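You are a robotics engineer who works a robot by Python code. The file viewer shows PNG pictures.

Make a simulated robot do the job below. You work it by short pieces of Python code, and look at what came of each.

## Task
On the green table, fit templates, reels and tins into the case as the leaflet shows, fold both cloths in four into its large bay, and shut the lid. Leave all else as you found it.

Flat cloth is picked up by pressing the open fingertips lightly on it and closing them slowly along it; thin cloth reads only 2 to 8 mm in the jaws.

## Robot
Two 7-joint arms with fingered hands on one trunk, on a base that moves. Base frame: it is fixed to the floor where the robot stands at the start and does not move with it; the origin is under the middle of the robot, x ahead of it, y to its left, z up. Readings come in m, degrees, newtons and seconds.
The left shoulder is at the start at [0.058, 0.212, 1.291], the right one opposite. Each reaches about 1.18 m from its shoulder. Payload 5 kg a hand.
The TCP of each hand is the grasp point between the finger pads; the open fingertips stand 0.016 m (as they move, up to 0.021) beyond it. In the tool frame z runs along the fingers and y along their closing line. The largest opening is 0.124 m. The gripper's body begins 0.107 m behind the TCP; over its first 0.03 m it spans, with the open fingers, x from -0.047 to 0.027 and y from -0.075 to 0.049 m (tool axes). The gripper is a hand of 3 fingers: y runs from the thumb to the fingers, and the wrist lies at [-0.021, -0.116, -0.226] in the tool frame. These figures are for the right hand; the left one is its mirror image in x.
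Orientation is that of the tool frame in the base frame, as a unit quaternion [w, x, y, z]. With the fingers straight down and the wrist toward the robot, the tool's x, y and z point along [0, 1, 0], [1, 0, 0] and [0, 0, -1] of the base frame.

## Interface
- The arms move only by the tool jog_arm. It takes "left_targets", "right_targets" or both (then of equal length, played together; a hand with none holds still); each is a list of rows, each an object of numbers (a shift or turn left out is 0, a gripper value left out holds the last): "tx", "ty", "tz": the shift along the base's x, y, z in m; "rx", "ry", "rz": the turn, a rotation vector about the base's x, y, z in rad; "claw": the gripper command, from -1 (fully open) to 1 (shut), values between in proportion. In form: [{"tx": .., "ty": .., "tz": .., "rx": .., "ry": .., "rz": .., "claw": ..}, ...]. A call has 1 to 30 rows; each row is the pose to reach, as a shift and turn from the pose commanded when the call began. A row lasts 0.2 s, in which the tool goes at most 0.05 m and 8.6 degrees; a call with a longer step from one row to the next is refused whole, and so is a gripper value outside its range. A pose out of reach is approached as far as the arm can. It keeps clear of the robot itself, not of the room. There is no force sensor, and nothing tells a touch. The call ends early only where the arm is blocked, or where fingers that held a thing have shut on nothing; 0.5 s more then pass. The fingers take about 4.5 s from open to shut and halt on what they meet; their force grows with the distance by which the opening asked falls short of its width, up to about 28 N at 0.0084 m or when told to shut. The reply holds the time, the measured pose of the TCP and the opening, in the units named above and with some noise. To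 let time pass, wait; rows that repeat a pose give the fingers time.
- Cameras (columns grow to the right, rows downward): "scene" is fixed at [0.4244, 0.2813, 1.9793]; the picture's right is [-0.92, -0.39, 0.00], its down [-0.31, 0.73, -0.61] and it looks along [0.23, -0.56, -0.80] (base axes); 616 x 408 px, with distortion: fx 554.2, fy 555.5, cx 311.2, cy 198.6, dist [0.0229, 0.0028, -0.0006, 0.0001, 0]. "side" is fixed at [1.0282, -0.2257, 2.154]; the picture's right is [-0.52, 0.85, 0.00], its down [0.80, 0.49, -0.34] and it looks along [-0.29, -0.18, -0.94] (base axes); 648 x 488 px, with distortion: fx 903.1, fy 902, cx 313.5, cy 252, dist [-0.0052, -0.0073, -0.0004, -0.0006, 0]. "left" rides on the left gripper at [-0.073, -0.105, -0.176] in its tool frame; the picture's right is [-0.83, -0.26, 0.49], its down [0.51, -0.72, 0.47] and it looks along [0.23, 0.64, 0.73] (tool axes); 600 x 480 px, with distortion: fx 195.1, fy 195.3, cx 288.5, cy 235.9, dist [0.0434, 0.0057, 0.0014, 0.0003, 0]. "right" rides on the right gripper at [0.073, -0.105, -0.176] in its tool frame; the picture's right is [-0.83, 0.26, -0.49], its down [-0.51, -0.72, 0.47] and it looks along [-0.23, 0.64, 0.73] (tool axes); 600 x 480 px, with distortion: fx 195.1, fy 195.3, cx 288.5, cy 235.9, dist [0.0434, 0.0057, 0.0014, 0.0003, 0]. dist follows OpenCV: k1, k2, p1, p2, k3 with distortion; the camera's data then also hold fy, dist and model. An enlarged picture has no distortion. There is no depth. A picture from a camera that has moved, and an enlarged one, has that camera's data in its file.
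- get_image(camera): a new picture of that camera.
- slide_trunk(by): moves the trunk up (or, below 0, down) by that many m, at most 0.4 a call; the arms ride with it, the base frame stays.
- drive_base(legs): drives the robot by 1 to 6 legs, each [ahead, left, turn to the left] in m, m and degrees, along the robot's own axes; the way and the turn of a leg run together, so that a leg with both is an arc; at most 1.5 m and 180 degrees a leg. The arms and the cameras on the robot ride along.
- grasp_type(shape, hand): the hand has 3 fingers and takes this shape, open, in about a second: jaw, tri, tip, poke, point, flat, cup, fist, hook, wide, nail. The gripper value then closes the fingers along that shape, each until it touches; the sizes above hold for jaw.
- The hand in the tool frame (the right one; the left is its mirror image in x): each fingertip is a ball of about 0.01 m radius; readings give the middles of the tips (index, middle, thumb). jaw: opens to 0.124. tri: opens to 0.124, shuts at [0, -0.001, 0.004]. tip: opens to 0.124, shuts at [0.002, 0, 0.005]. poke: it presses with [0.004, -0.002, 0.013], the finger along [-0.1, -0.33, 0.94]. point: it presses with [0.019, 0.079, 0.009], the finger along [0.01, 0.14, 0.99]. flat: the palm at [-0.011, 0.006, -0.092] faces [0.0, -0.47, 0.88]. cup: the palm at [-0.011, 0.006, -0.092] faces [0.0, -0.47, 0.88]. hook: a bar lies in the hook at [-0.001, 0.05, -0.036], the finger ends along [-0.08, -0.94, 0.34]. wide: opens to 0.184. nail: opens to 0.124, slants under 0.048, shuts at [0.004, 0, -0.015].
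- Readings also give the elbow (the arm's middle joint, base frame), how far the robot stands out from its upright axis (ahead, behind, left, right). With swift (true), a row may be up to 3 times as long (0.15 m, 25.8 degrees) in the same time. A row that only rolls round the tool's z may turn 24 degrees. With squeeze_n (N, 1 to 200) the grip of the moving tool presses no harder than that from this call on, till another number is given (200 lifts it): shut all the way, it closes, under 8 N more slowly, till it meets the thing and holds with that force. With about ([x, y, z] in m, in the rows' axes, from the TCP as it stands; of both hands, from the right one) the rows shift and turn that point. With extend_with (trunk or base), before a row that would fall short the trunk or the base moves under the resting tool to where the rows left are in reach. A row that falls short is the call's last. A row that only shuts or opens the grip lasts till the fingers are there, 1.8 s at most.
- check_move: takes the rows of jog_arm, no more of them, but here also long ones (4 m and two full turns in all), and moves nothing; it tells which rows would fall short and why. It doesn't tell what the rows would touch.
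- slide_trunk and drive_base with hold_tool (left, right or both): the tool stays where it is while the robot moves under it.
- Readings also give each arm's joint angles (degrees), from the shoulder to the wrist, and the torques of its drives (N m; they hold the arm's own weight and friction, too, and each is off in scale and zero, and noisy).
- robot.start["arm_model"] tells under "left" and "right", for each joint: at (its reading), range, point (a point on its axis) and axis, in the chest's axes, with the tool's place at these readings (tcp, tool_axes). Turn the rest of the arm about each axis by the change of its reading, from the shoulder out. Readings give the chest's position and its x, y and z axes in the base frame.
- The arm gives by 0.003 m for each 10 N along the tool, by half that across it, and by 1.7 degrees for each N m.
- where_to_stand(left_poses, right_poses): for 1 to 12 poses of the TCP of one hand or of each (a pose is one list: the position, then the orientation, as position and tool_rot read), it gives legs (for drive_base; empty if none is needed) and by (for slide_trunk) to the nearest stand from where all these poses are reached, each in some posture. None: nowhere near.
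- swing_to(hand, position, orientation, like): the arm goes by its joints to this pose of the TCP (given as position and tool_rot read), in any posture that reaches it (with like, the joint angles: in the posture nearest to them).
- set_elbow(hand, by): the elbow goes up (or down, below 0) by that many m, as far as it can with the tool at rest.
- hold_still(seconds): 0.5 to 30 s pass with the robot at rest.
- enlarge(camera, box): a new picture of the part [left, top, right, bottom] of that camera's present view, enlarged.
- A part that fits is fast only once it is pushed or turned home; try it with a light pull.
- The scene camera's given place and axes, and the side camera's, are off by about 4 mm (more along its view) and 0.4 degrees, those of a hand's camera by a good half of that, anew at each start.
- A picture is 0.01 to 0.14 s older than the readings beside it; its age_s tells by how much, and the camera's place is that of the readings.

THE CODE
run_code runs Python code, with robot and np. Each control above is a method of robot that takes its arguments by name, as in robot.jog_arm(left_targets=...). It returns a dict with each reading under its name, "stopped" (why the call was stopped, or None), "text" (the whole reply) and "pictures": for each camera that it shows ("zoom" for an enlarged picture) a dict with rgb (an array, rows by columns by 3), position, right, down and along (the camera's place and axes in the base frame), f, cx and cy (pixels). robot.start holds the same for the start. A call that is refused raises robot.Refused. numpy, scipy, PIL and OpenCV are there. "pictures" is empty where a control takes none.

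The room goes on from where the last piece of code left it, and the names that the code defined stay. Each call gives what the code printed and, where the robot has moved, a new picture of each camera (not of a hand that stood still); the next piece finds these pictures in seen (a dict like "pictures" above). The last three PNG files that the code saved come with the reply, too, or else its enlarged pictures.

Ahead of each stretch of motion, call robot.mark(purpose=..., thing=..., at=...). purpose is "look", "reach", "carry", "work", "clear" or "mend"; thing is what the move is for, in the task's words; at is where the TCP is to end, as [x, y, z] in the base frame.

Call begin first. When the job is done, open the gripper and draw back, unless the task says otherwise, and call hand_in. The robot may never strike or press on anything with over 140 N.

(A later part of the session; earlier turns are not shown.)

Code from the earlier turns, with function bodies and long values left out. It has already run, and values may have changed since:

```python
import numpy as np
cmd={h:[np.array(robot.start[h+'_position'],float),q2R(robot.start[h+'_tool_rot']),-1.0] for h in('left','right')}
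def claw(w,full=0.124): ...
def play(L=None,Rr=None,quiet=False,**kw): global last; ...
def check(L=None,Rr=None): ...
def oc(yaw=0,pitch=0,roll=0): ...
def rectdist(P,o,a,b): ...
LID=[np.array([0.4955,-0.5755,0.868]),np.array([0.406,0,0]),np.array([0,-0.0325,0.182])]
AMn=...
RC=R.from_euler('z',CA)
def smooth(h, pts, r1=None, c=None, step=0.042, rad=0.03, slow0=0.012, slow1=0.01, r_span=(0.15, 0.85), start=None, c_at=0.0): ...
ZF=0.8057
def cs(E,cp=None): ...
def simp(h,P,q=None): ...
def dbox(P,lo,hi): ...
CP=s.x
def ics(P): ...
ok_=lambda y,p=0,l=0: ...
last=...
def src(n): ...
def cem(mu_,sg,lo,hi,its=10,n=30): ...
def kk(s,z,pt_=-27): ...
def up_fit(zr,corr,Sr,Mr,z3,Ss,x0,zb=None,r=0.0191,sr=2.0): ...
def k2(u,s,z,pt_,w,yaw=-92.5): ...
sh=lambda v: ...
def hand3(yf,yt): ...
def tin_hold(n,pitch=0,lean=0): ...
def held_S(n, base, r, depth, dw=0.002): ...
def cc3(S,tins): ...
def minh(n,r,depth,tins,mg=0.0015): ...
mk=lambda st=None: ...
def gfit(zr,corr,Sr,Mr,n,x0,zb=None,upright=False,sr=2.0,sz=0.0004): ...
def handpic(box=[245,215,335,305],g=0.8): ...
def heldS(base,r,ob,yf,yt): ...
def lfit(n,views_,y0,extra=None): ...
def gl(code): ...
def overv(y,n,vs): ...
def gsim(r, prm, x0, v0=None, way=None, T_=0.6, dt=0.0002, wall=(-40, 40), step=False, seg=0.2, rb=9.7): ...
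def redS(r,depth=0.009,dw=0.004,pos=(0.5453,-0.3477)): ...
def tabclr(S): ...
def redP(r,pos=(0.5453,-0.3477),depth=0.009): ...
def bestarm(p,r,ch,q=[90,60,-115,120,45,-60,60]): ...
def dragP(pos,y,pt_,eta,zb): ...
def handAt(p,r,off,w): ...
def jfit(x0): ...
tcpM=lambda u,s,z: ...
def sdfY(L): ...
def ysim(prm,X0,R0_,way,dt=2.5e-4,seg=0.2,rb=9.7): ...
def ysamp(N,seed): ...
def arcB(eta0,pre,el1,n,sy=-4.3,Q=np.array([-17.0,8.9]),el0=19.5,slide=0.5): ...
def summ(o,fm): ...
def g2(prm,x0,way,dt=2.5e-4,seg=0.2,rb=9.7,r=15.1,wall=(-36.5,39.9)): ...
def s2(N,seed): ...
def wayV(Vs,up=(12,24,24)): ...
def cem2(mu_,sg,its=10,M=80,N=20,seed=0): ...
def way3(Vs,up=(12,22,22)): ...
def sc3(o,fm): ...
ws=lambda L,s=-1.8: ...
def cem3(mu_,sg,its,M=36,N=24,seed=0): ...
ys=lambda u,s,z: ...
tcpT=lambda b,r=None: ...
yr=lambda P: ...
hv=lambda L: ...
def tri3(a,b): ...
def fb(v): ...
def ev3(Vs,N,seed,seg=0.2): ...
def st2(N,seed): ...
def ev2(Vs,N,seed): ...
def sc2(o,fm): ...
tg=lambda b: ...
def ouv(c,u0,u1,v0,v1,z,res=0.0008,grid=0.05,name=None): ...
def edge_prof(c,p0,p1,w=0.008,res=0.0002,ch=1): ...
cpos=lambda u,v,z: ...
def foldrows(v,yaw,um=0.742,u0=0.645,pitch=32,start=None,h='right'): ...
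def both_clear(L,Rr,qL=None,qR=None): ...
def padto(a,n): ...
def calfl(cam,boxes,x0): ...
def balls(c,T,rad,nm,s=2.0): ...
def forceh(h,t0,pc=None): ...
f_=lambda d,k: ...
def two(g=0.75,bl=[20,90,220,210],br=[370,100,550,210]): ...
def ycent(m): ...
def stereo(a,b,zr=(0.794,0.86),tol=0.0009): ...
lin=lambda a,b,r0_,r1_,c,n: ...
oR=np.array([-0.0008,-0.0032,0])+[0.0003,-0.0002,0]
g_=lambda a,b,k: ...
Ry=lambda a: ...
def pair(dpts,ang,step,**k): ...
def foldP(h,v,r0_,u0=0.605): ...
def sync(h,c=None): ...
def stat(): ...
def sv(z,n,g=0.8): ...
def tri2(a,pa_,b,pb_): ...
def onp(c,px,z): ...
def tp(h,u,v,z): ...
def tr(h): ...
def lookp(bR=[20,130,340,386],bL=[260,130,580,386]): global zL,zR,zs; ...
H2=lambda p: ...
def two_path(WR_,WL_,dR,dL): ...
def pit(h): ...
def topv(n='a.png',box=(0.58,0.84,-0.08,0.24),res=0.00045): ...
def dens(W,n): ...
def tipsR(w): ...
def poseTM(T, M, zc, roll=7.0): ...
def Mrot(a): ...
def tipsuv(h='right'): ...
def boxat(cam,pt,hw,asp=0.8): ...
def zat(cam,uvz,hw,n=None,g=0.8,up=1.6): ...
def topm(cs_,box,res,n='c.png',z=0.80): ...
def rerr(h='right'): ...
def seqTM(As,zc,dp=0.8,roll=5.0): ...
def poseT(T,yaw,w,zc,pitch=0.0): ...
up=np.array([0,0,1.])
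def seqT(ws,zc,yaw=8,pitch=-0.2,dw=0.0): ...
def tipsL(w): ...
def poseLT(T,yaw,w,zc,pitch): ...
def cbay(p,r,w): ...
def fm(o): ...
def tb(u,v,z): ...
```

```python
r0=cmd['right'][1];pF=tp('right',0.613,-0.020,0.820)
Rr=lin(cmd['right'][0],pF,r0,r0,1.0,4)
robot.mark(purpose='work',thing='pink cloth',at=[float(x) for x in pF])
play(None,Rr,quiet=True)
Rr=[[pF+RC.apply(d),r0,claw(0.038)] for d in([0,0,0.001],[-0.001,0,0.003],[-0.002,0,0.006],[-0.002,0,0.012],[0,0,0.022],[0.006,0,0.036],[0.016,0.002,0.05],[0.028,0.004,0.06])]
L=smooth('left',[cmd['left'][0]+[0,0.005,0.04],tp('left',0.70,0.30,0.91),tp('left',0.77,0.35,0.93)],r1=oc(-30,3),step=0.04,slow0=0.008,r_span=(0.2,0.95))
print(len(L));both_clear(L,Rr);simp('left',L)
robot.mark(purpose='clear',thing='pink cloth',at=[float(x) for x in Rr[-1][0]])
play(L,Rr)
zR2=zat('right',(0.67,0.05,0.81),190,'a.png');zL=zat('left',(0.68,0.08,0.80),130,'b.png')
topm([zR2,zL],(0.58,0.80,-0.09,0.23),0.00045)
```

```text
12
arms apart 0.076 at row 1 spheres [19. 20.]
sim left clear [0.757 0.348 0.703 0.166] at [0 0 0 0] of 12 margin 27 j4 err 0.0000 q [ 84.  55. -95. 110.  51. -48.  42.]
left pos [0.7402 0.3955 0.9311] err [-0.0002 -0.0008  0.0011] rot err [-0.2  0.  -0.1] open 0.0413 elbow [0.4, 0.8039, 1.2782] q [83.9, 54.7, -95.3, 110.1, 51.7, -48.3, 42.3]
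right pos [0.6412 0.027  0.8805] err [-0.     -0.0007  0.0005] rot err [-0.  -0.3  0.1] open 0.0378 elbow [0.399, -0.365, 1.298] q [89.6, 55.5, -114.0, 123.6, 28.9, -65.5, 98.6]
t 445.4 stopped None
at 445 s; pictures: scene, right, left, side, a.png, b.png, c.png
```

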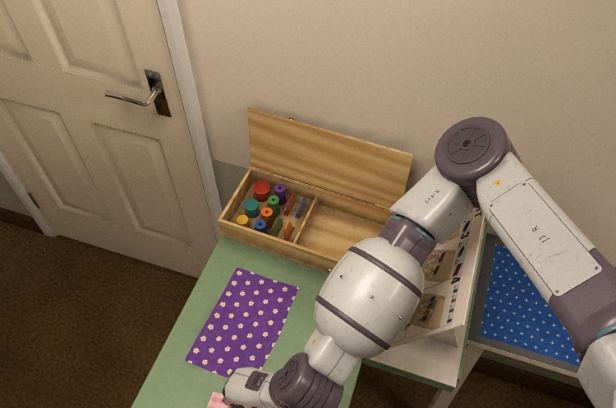

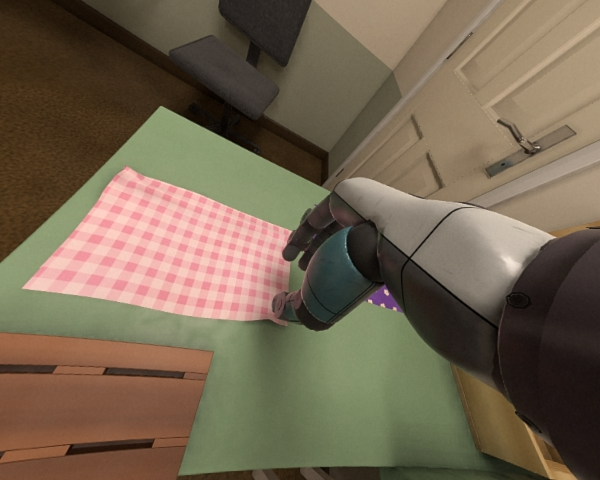

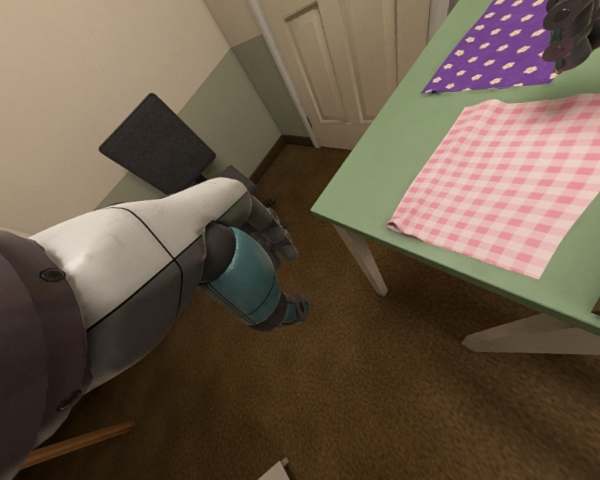

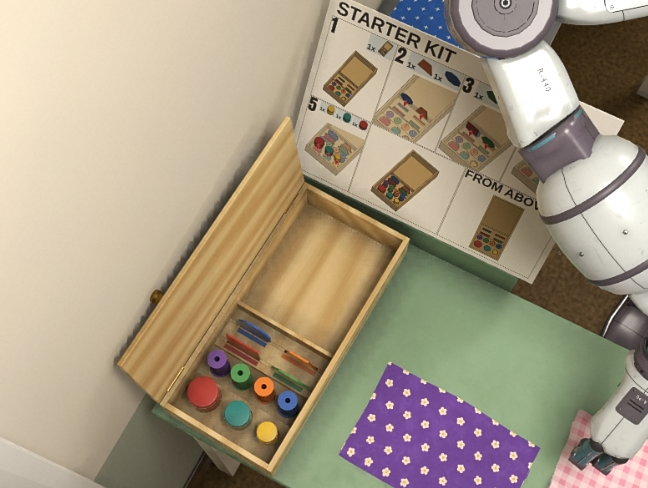

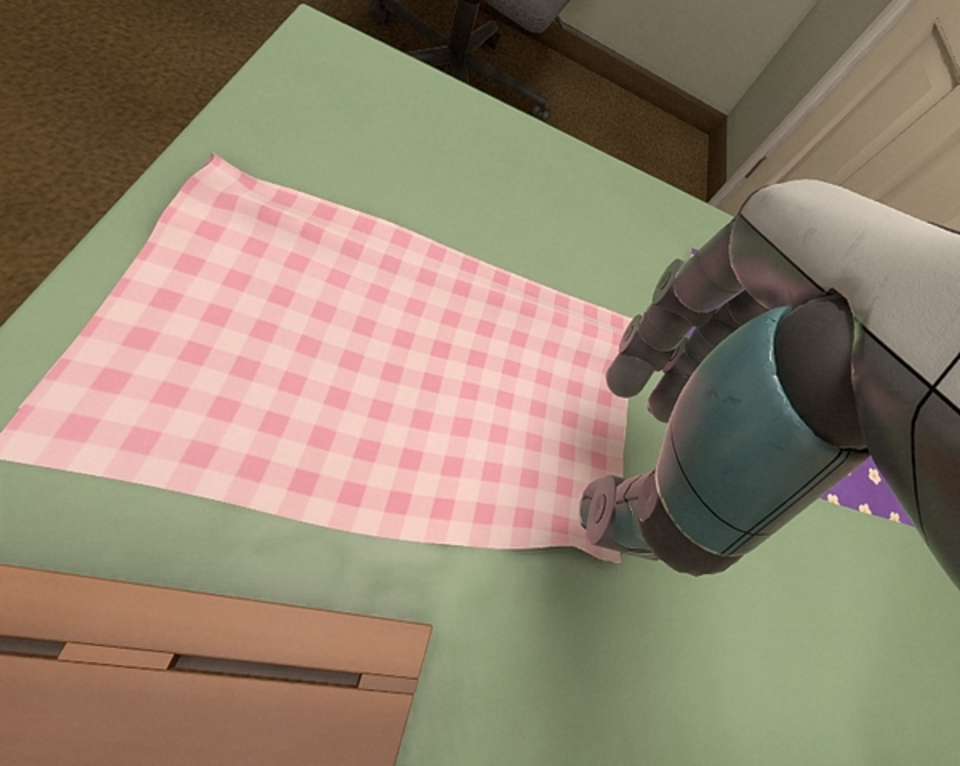

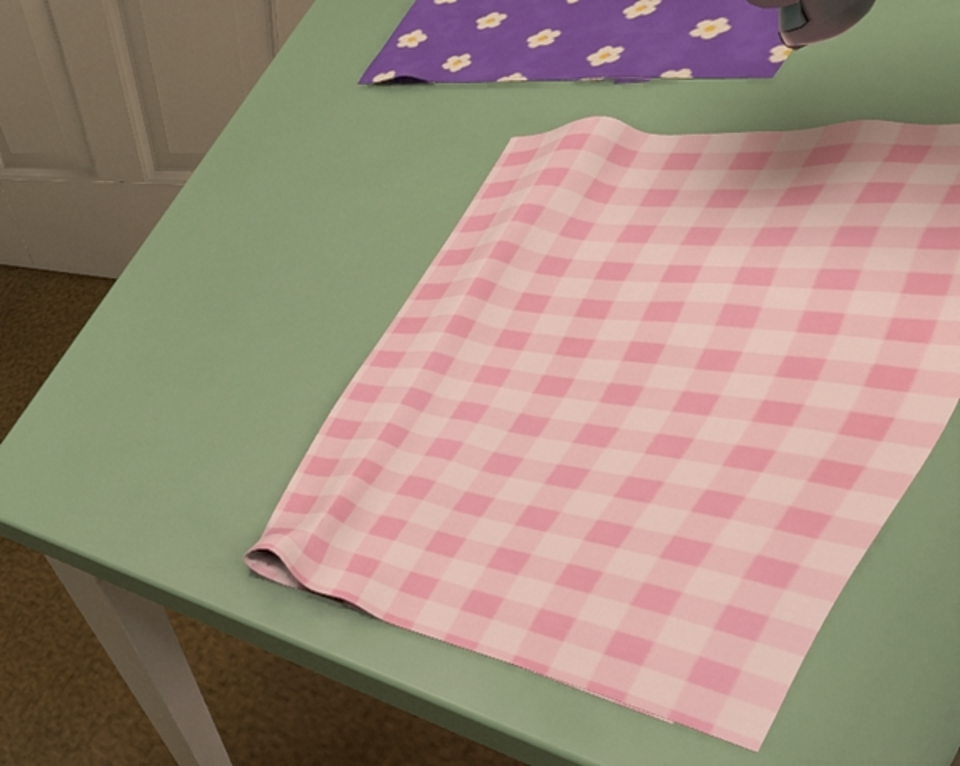

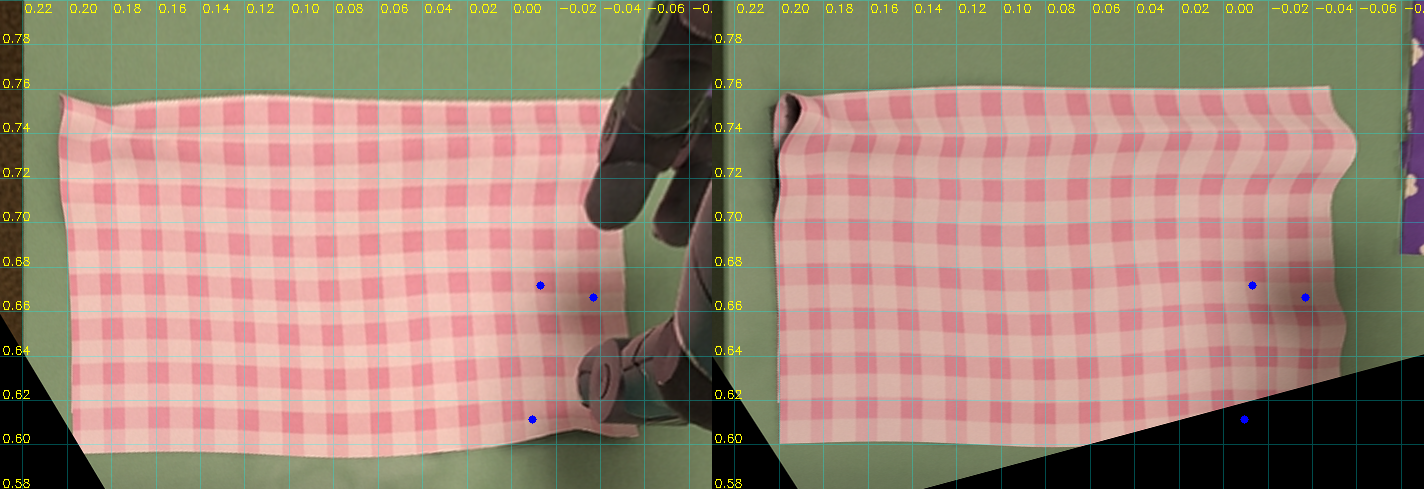

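```python
rG=oc(90,0.3);pG=tp('right',0.731,0.0745,0.8163)
Rr=smooth('right',[tp('right',0.715,0.06,0.875),pG+up*0.016],r1=rG,c=claw(0.038),step=0.03,slow1=0.006,r_span=(0.0,0.85))
print(len(Rr));simp('right',Rr+[[pG,rG,0]]);both_clear([cmd['left']],Rr);r=check(None,Rr)
if 'every row' in r['text']:
    robot.mark(purpose='reach',thing='pink cloth',at=[float(x) for x in pG])
    play(None,Rr);tR3=np.array(last['right_joint torques']);rerr();print(tipsuv().round(4))
    zR2=zat('right',(0.72,0.075,0.80),150,'a.png');zL=zat('left',(0.72,0.075,0.81),70,'b.png');zL2=zat('left',(0.70,0.075,0.81),130)
    topm([zR2,zL2],(0.58,0.80,-0.09,0.23),0.00045)
```

```text
18
sim right clear [0.167 0.074 0.258 0.146] at [ 0 18  0 18] of 19 margin 22 j4 err 0.0001 q [  85.   40. -107.   86.  117.  -41.  -68.]
arms apart 0.199 at row 17 spheres [19. 19.]
every row is in reach
right fingertips at the last pose, as now bent (base frame): [[0.715, 0.151, 0.828], [0.739, 0.153, 0.828], [0.727, 0.093, 0.831]]
right pos [0.726  0.1232 0.833 ] err [ 0.0006 -0.0005  0.0007] rot err [-0.   0.1 -0. ] open 0.0378 elbow [0.4841, -0.2701, 1.2701] q [87.3, 40.0, -109.5, 87.2, 119.1, -40.2, -67.5]
t 449.5 stopped None
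right rot err tool axes [0.04 0.13 0.05] pos err [ 0.0006 -0.0005  0.0007]
[[0.7222 0.1037 0.8277]
 [0.7465 0.1032 0.8276]
 [0.731  0.0437 0.83  ]]
at 450 s; pictures: scene, right, side, a.png, b.png, c.png
```

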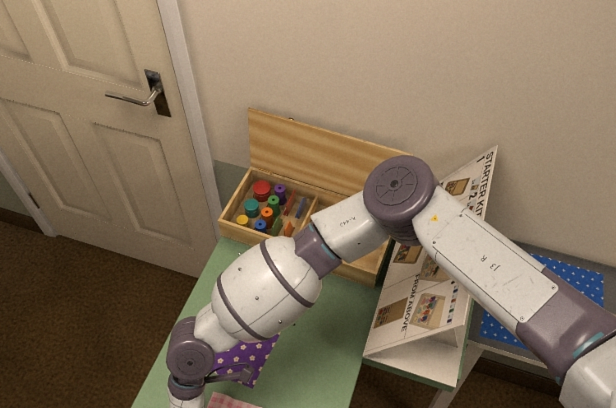

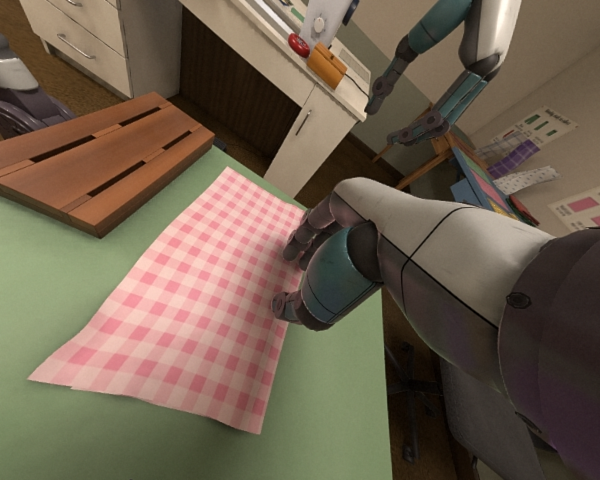

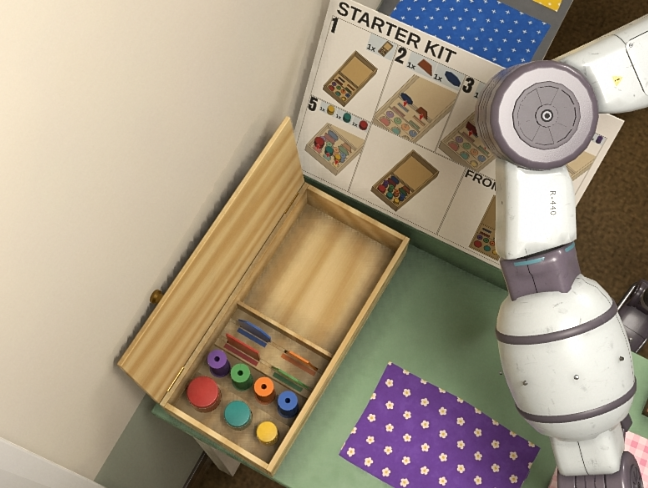

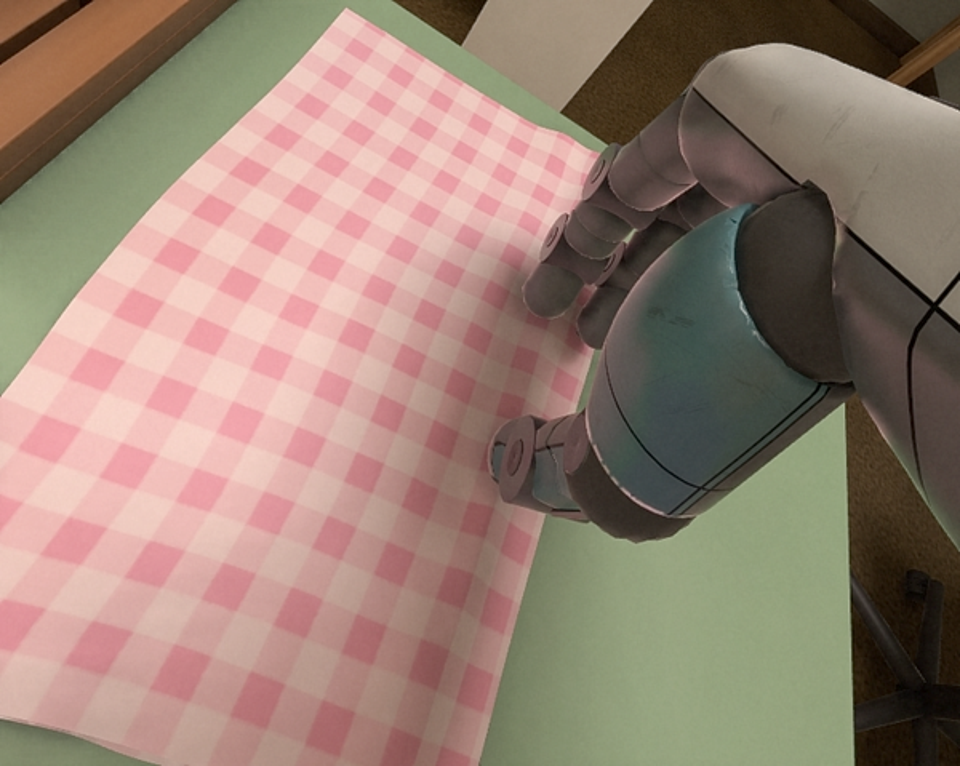

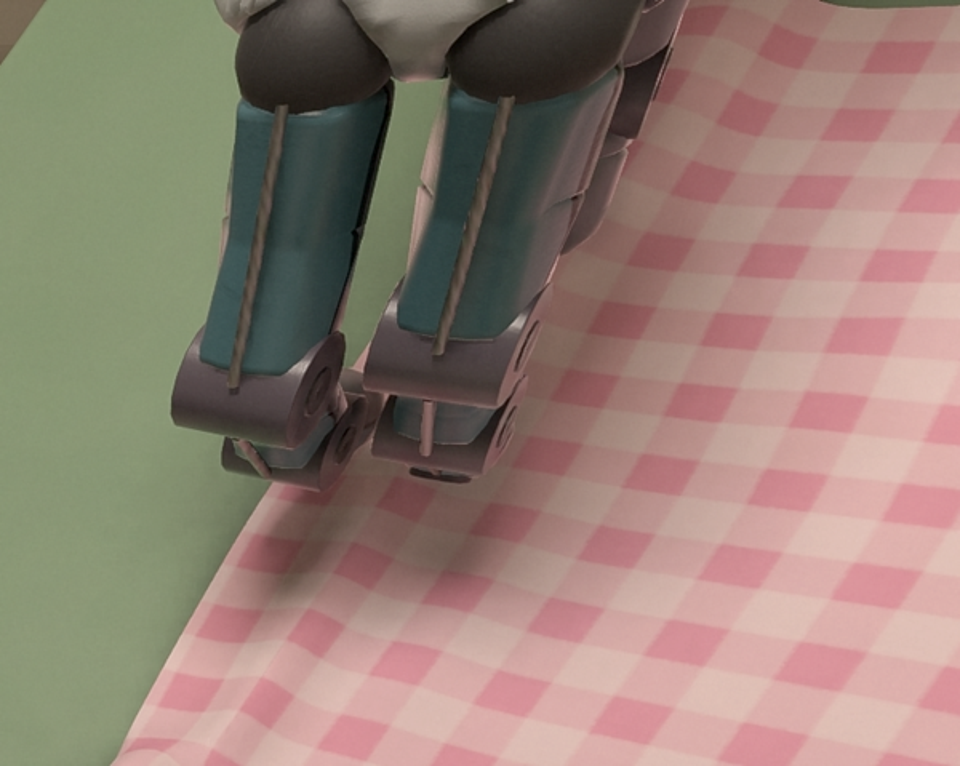

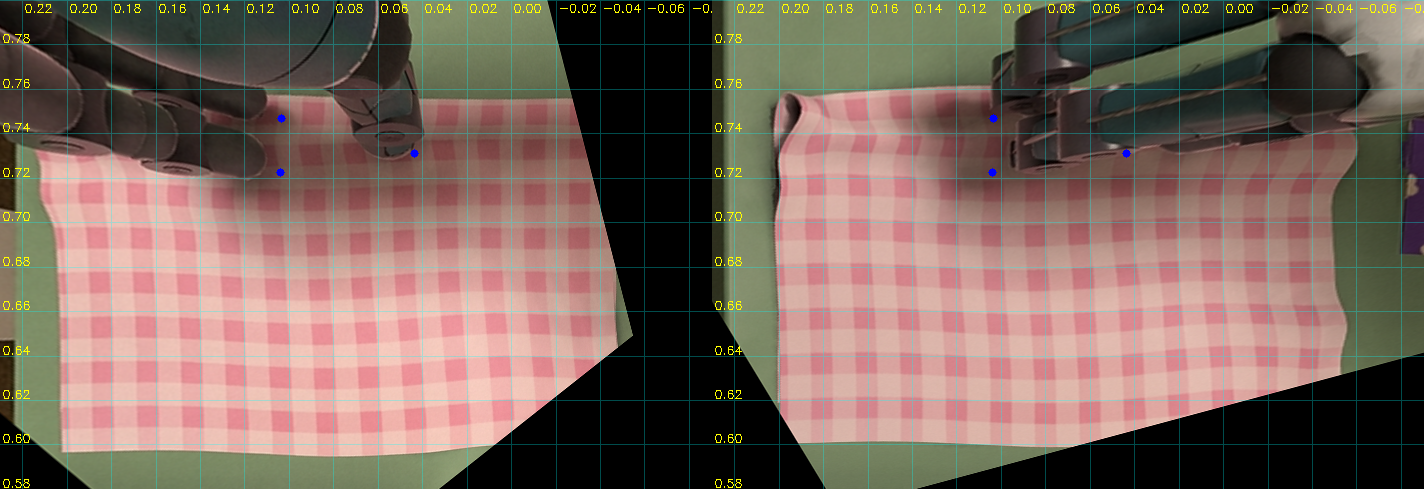

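```python
pG=tp('right',0.731,0.077,0.8163);cg=cmd['right'][2]
play(None,[[pG+up*d,rG,cg] for d in(0.010,0.005,0.002,0)],quiet=True);forceh('right',tR3);rerr();print(tipsuv().round(4),last['right_opening'])
zR2=zat('right',(0.73,0.075,0.80),70,'a.png');zL=zat('left',(0.73,0.09,0.81),45,'b.png')
```

```text
right force on hand (u,v,z) [-0.3  0.1  1.6] res [-0.3  0.3  0.4  0.2 -0.   0.   0. ]
right rot err tool axes [-0.18 -0.11  0.05] pos err [ 0.0001 -0.0003  0.0022]
[[0.7217 0.1063 0.8133]
 [0.746  0.1058 0.8133]
 [0.7304 0.0463 0.8154]] 0.0378
at 451 s; pictures: scene, right, side, a.png, b.png
```

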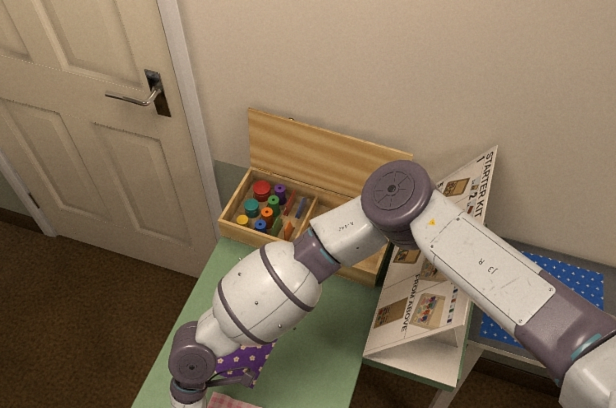

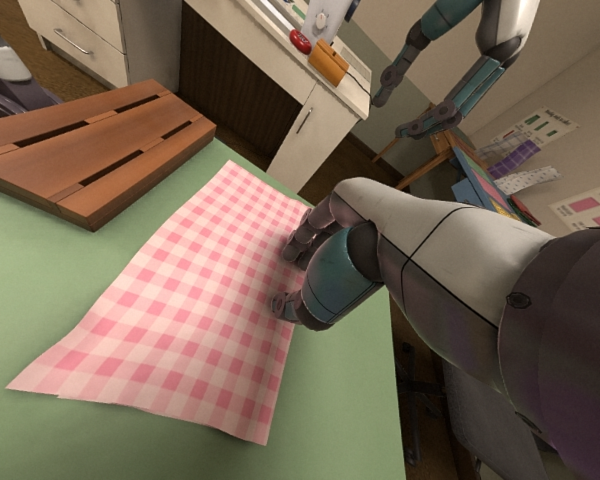

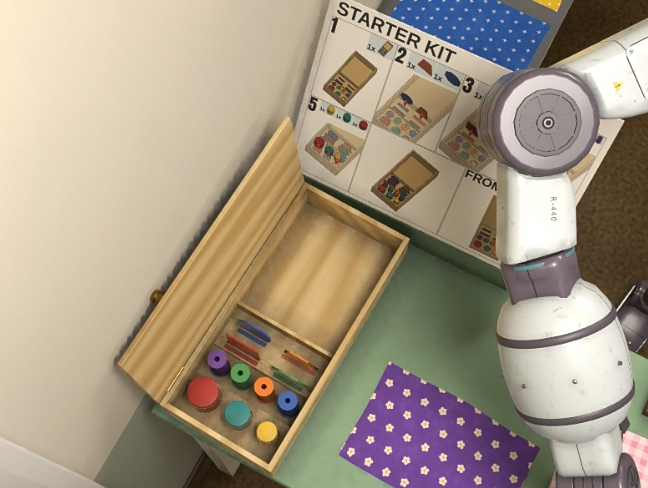

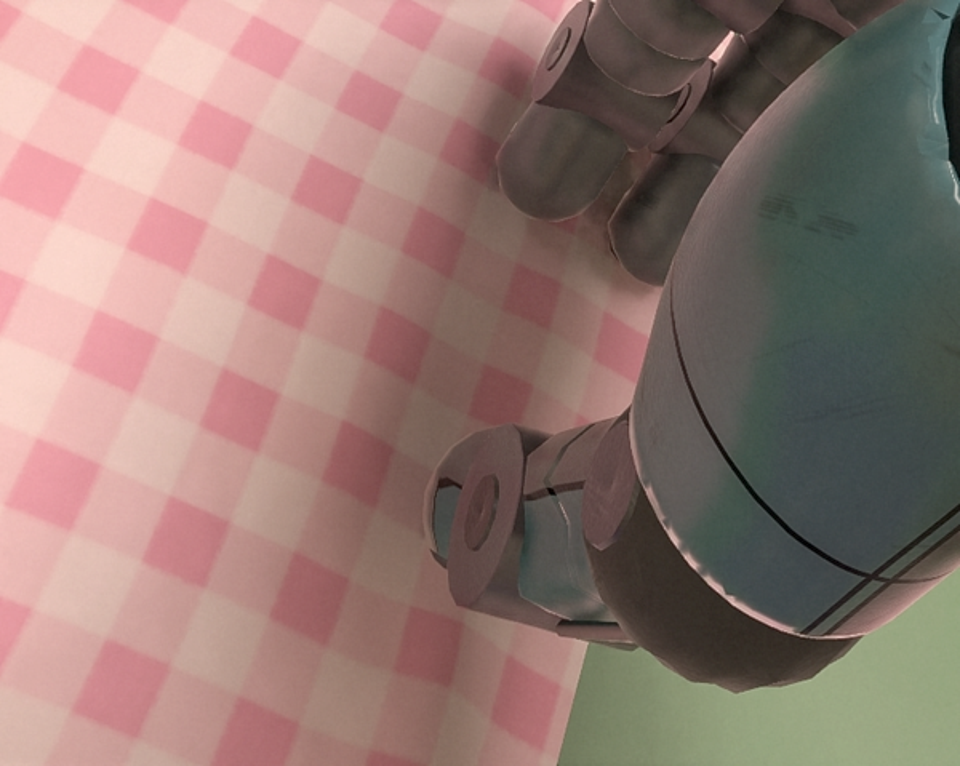

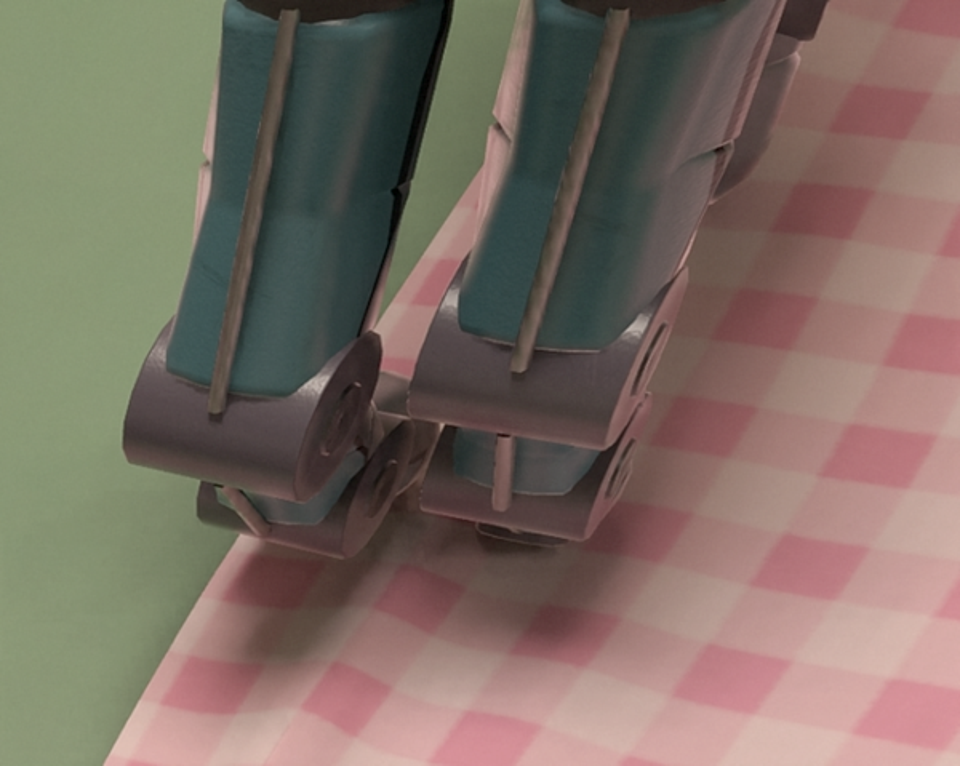

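```python
rG=oc(90,-0.5);pG=pG-up*0.0011
robot.mark(purpose='work',thing='pink cloth',at=[float(x) for x in pG])
play(None,[[pG,rG,cg]],quiet=True);forceh('right',tR3);rerr()
play(None,[[pG-up*d,rG,claw(w)] for w,d in((0.033,0),(0.028,0.0002),(0.023,0.0005),(0.018,0.001),(0.015,0.0013))],quiet=True);forceh('right',tR3);rerr();print(tipsuv().round(4),last['right_opening'])
zR2=zat('right',(0.72,0.075,0.80),70,'a.png');zL=zat('left',(0.72,0.075,0.81),70,'b.png');zc=zat('scene',(0.72,0.0,0.81),50,'c.png')
```

```text
right force on hand (u,v,z) [-0.   1.   5.3] res [ 0.   0.4 -0.2  0.3 -0.   0.1 -0. ]
right rot err tool axes [-0.08  0.1   0.05] pos err [-0.0001 -0.0003  0.0028]
right force on hand (u,v,z) [0.4 0.6 1.8] res [ 0.3  0.5 -0.3  0.8 -0.2  0.1 -0.1]
right rot err tool axes [-0.08  0.1   0.05] pos err [-0.0002  0.0002  0.0024]
[[0.7229 0.0901 0.8141]
 [0.7463 0.091  0.8129]
 [0.7298 0.0707 0.8155]] 0.015
at 453 s; pictures: scene, right, side, a.png, b.png, c.png
```

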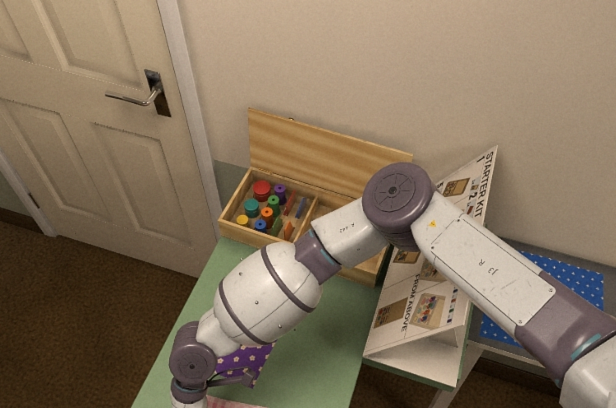

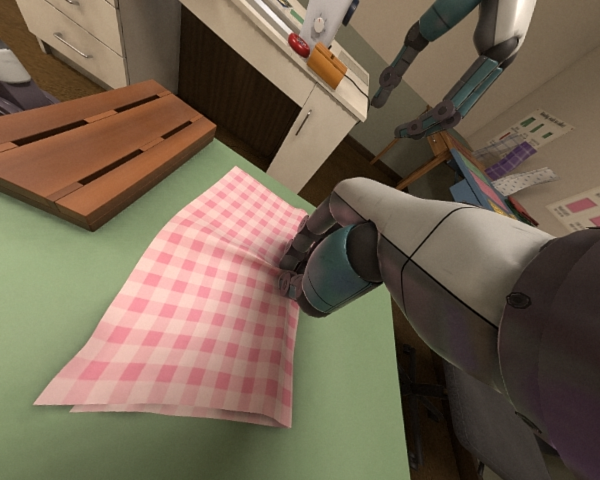

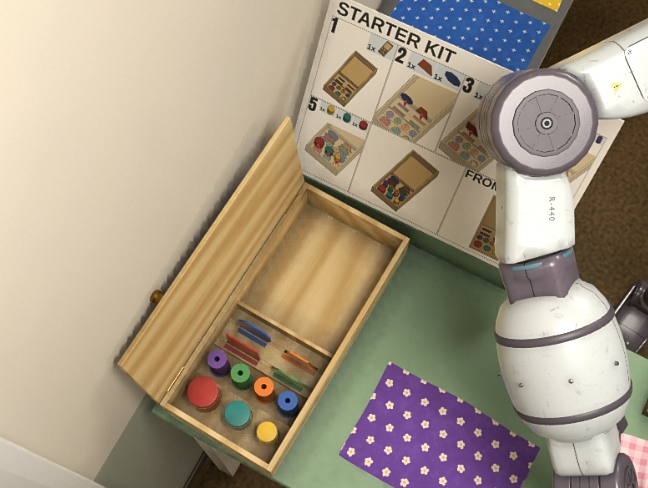

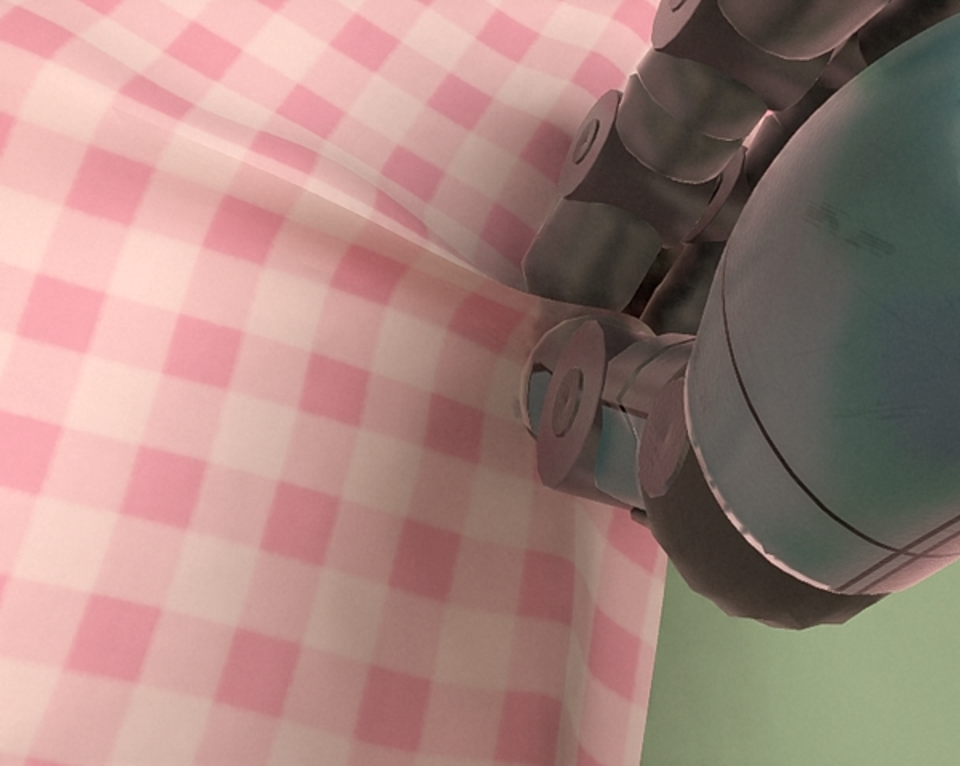

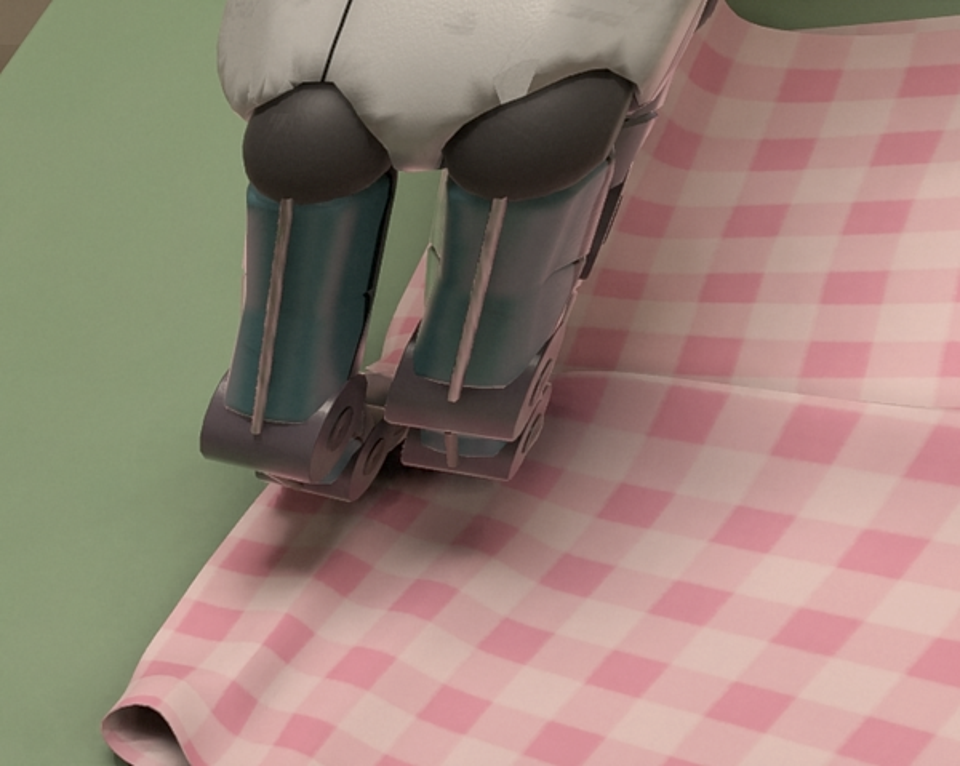

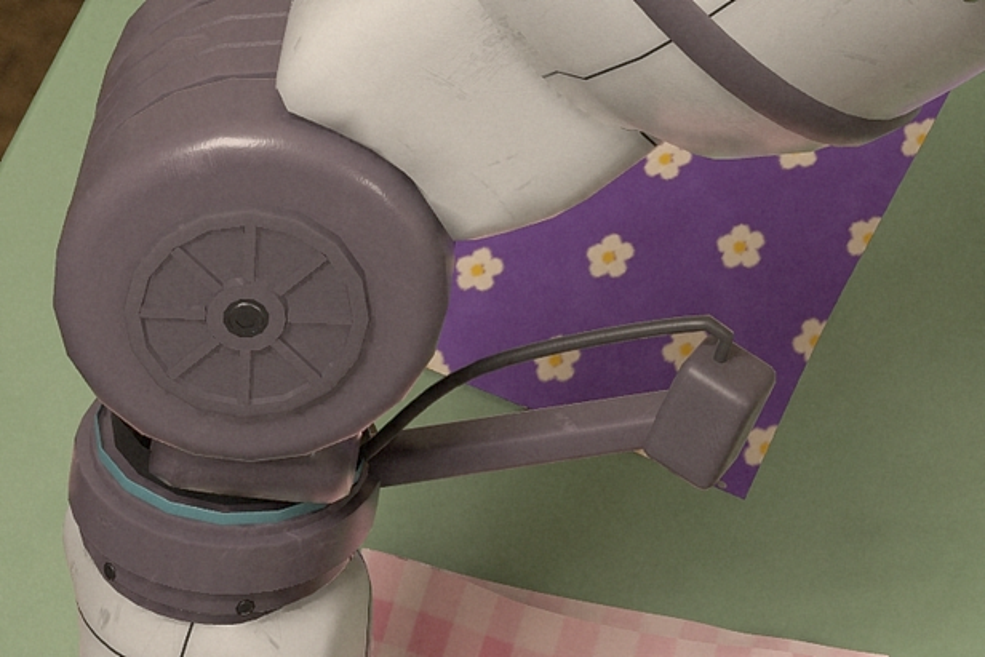

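```python
p0=cmd['right'][0]
play(None,[[p0-up*0.0003,rG,claw(0.015)],[p0-up*0.0003,rG,1.0]],quiet=True);print(last['right_opening'],last['stopped'])
if last['right_opening']>0.0015:
    play(None,[[p0+up*d,rG,1.0] for d in(0.004,0.011,0.02,0.03,0.04,0.046)],quiet=True);print(last['right_opening'],last['stopped'])
zR2=zat('right',(0.70,0.06,0.81),170,'a.png');zL=zat('left',(0.70,0.075,0.82),120,'b.png')
```

```text
0.0073 None
0.0028 None
at 456 s; pictures: scene, right, side, a.png, b.png
```

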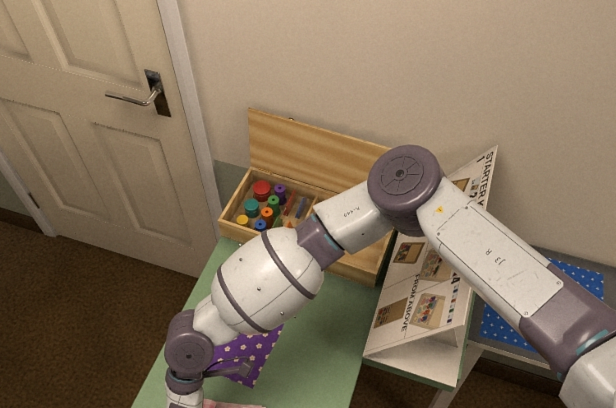

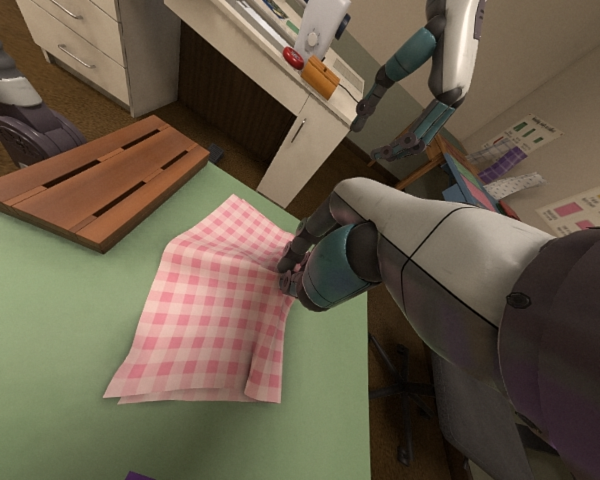

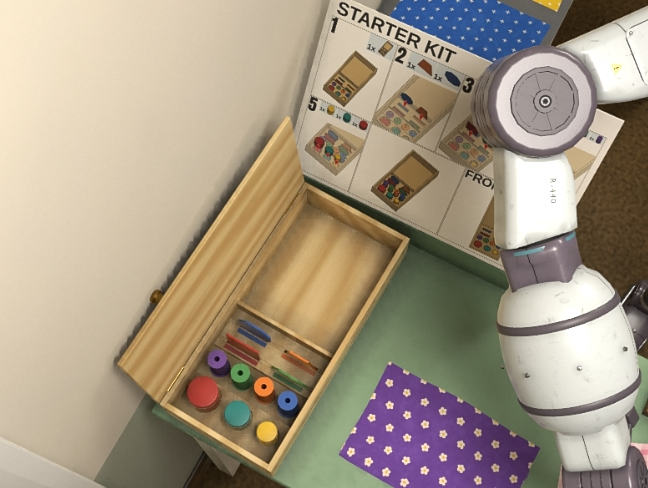

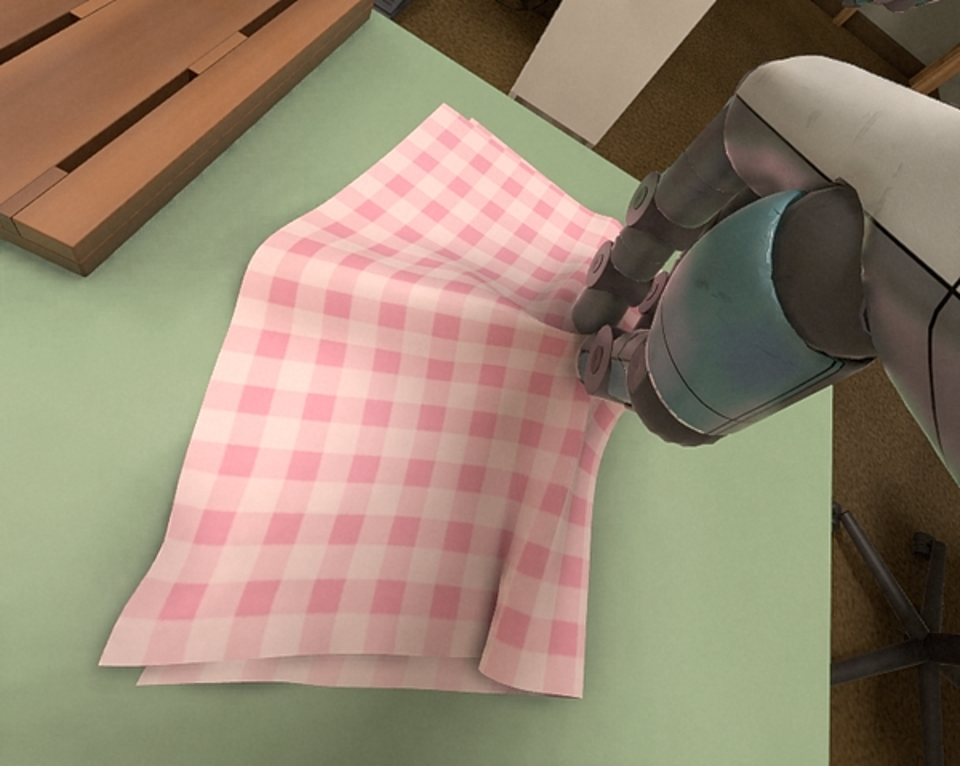

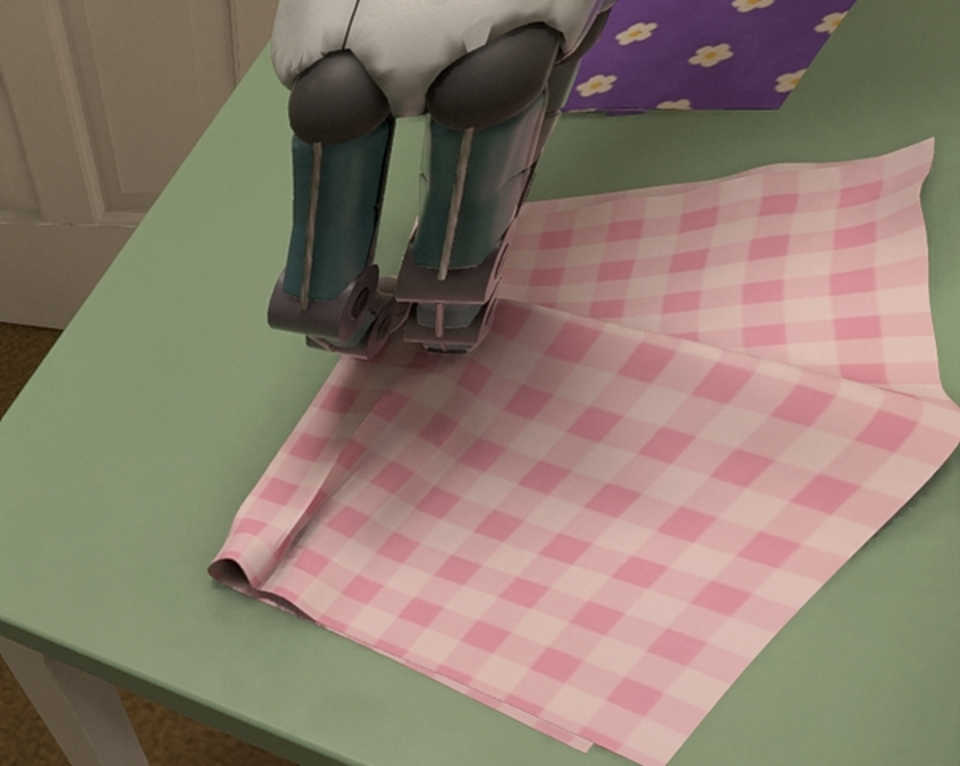

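```python
Rr=smooth('right',[tp('right',0.722,0.075,0.935)],step=0.018,slow0=0.008,slow1=0.008)
play(None,Rr,quiet=True);print(last['right_opening'],last['stopped'])
zR2=zat('right',(0.70,0.06,0.84),150,'a.png');zL=zat('left',(0.70,0.075,0.86),130,'b.png')
```

```text
0.0024 None
at 458 s; pictures: scene, right, side, a.png, b.png
```

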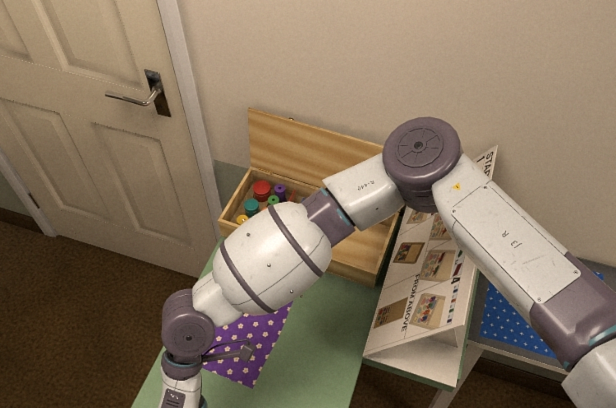

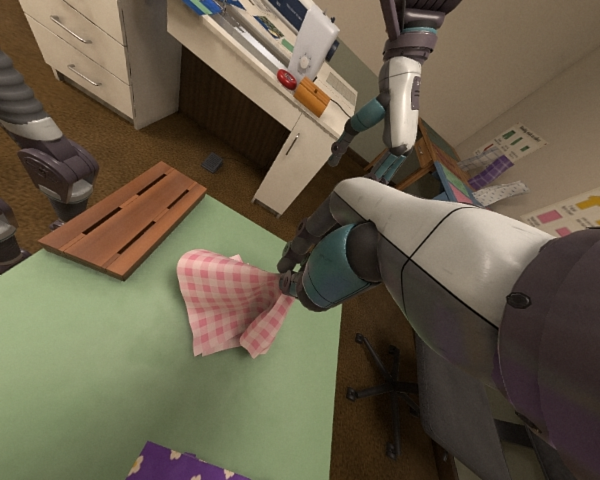

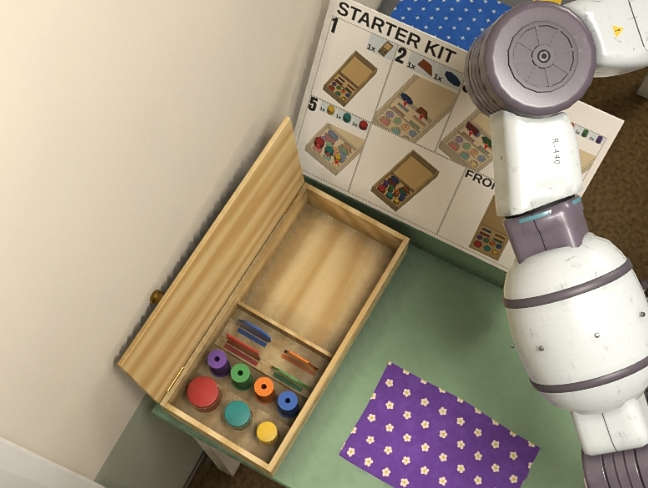

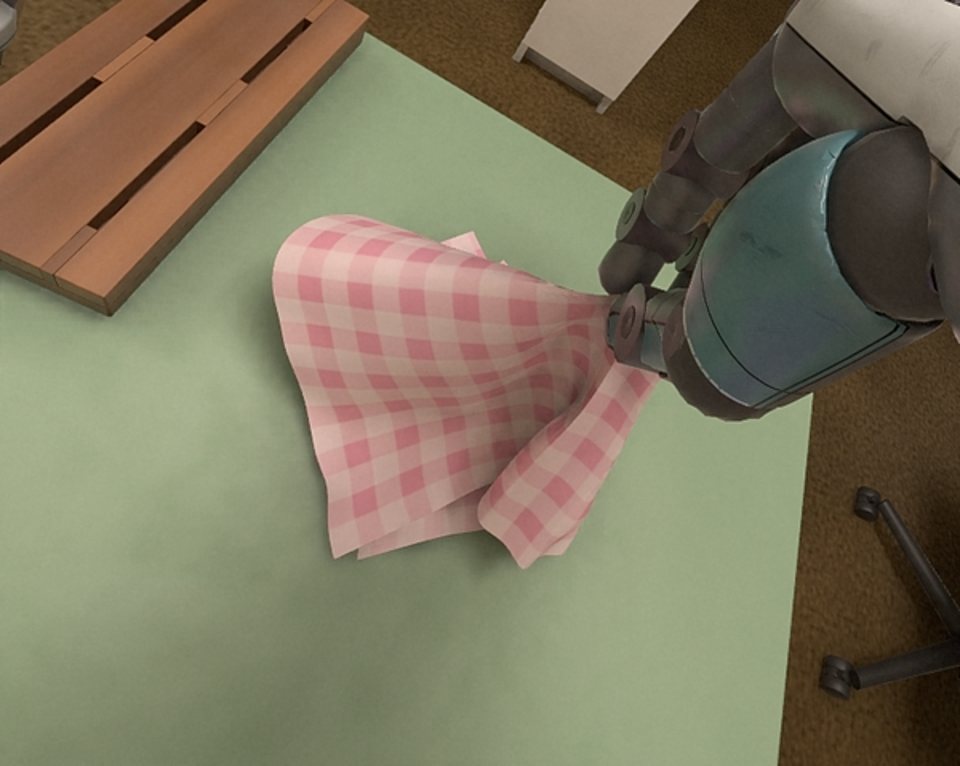

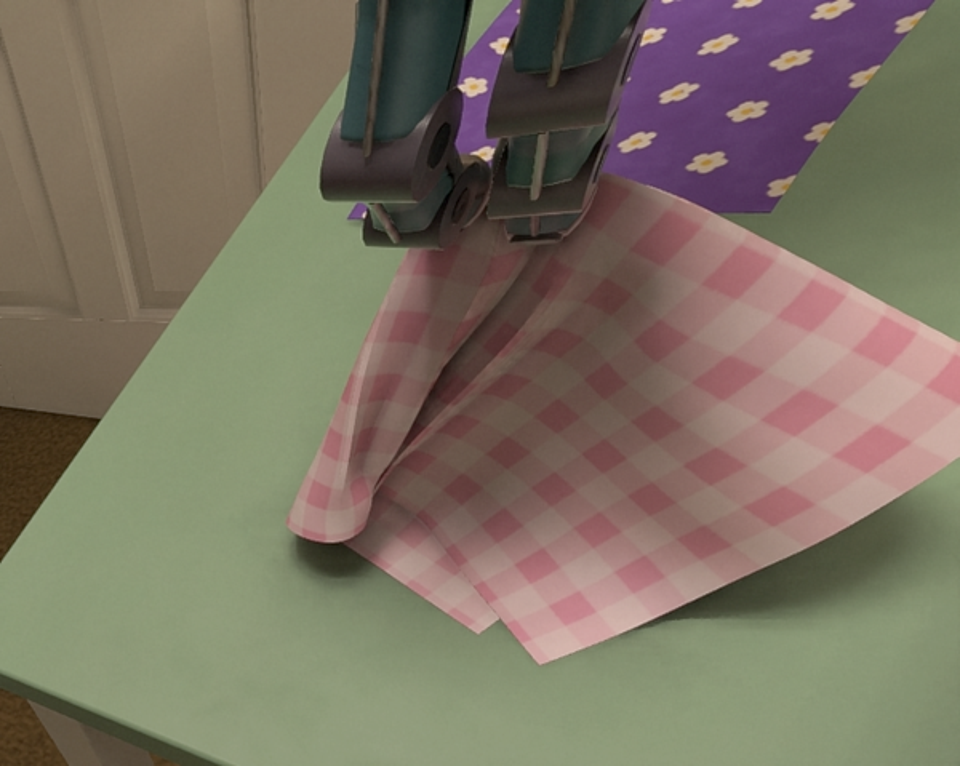

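```python
Rr=smooth('right',[tp('right',0.715,0.07,1.005)],step=0.016,slow0=0.008,slow1=0.008)
simp('right',Rr)
play(None,Rr,quiet=True);print(last['right_opening'],last['stopped'])
zR2=zat('right',(0.70,0.06,0.90),130,'a.png');zL=zat('left',(0.70,0.075,0.90),150,'b.png')
```

```text
sim right clear [0.207 0.13  0.305 0.267] at [5 0 0 0] of 6 margin 37 j3 err 0.0001 q [ 102.   47. -109.  100.  120.  -47.  -57.]
0.0024 None
at 460 s; pictures: scene, right, side, a.png, b.png
```

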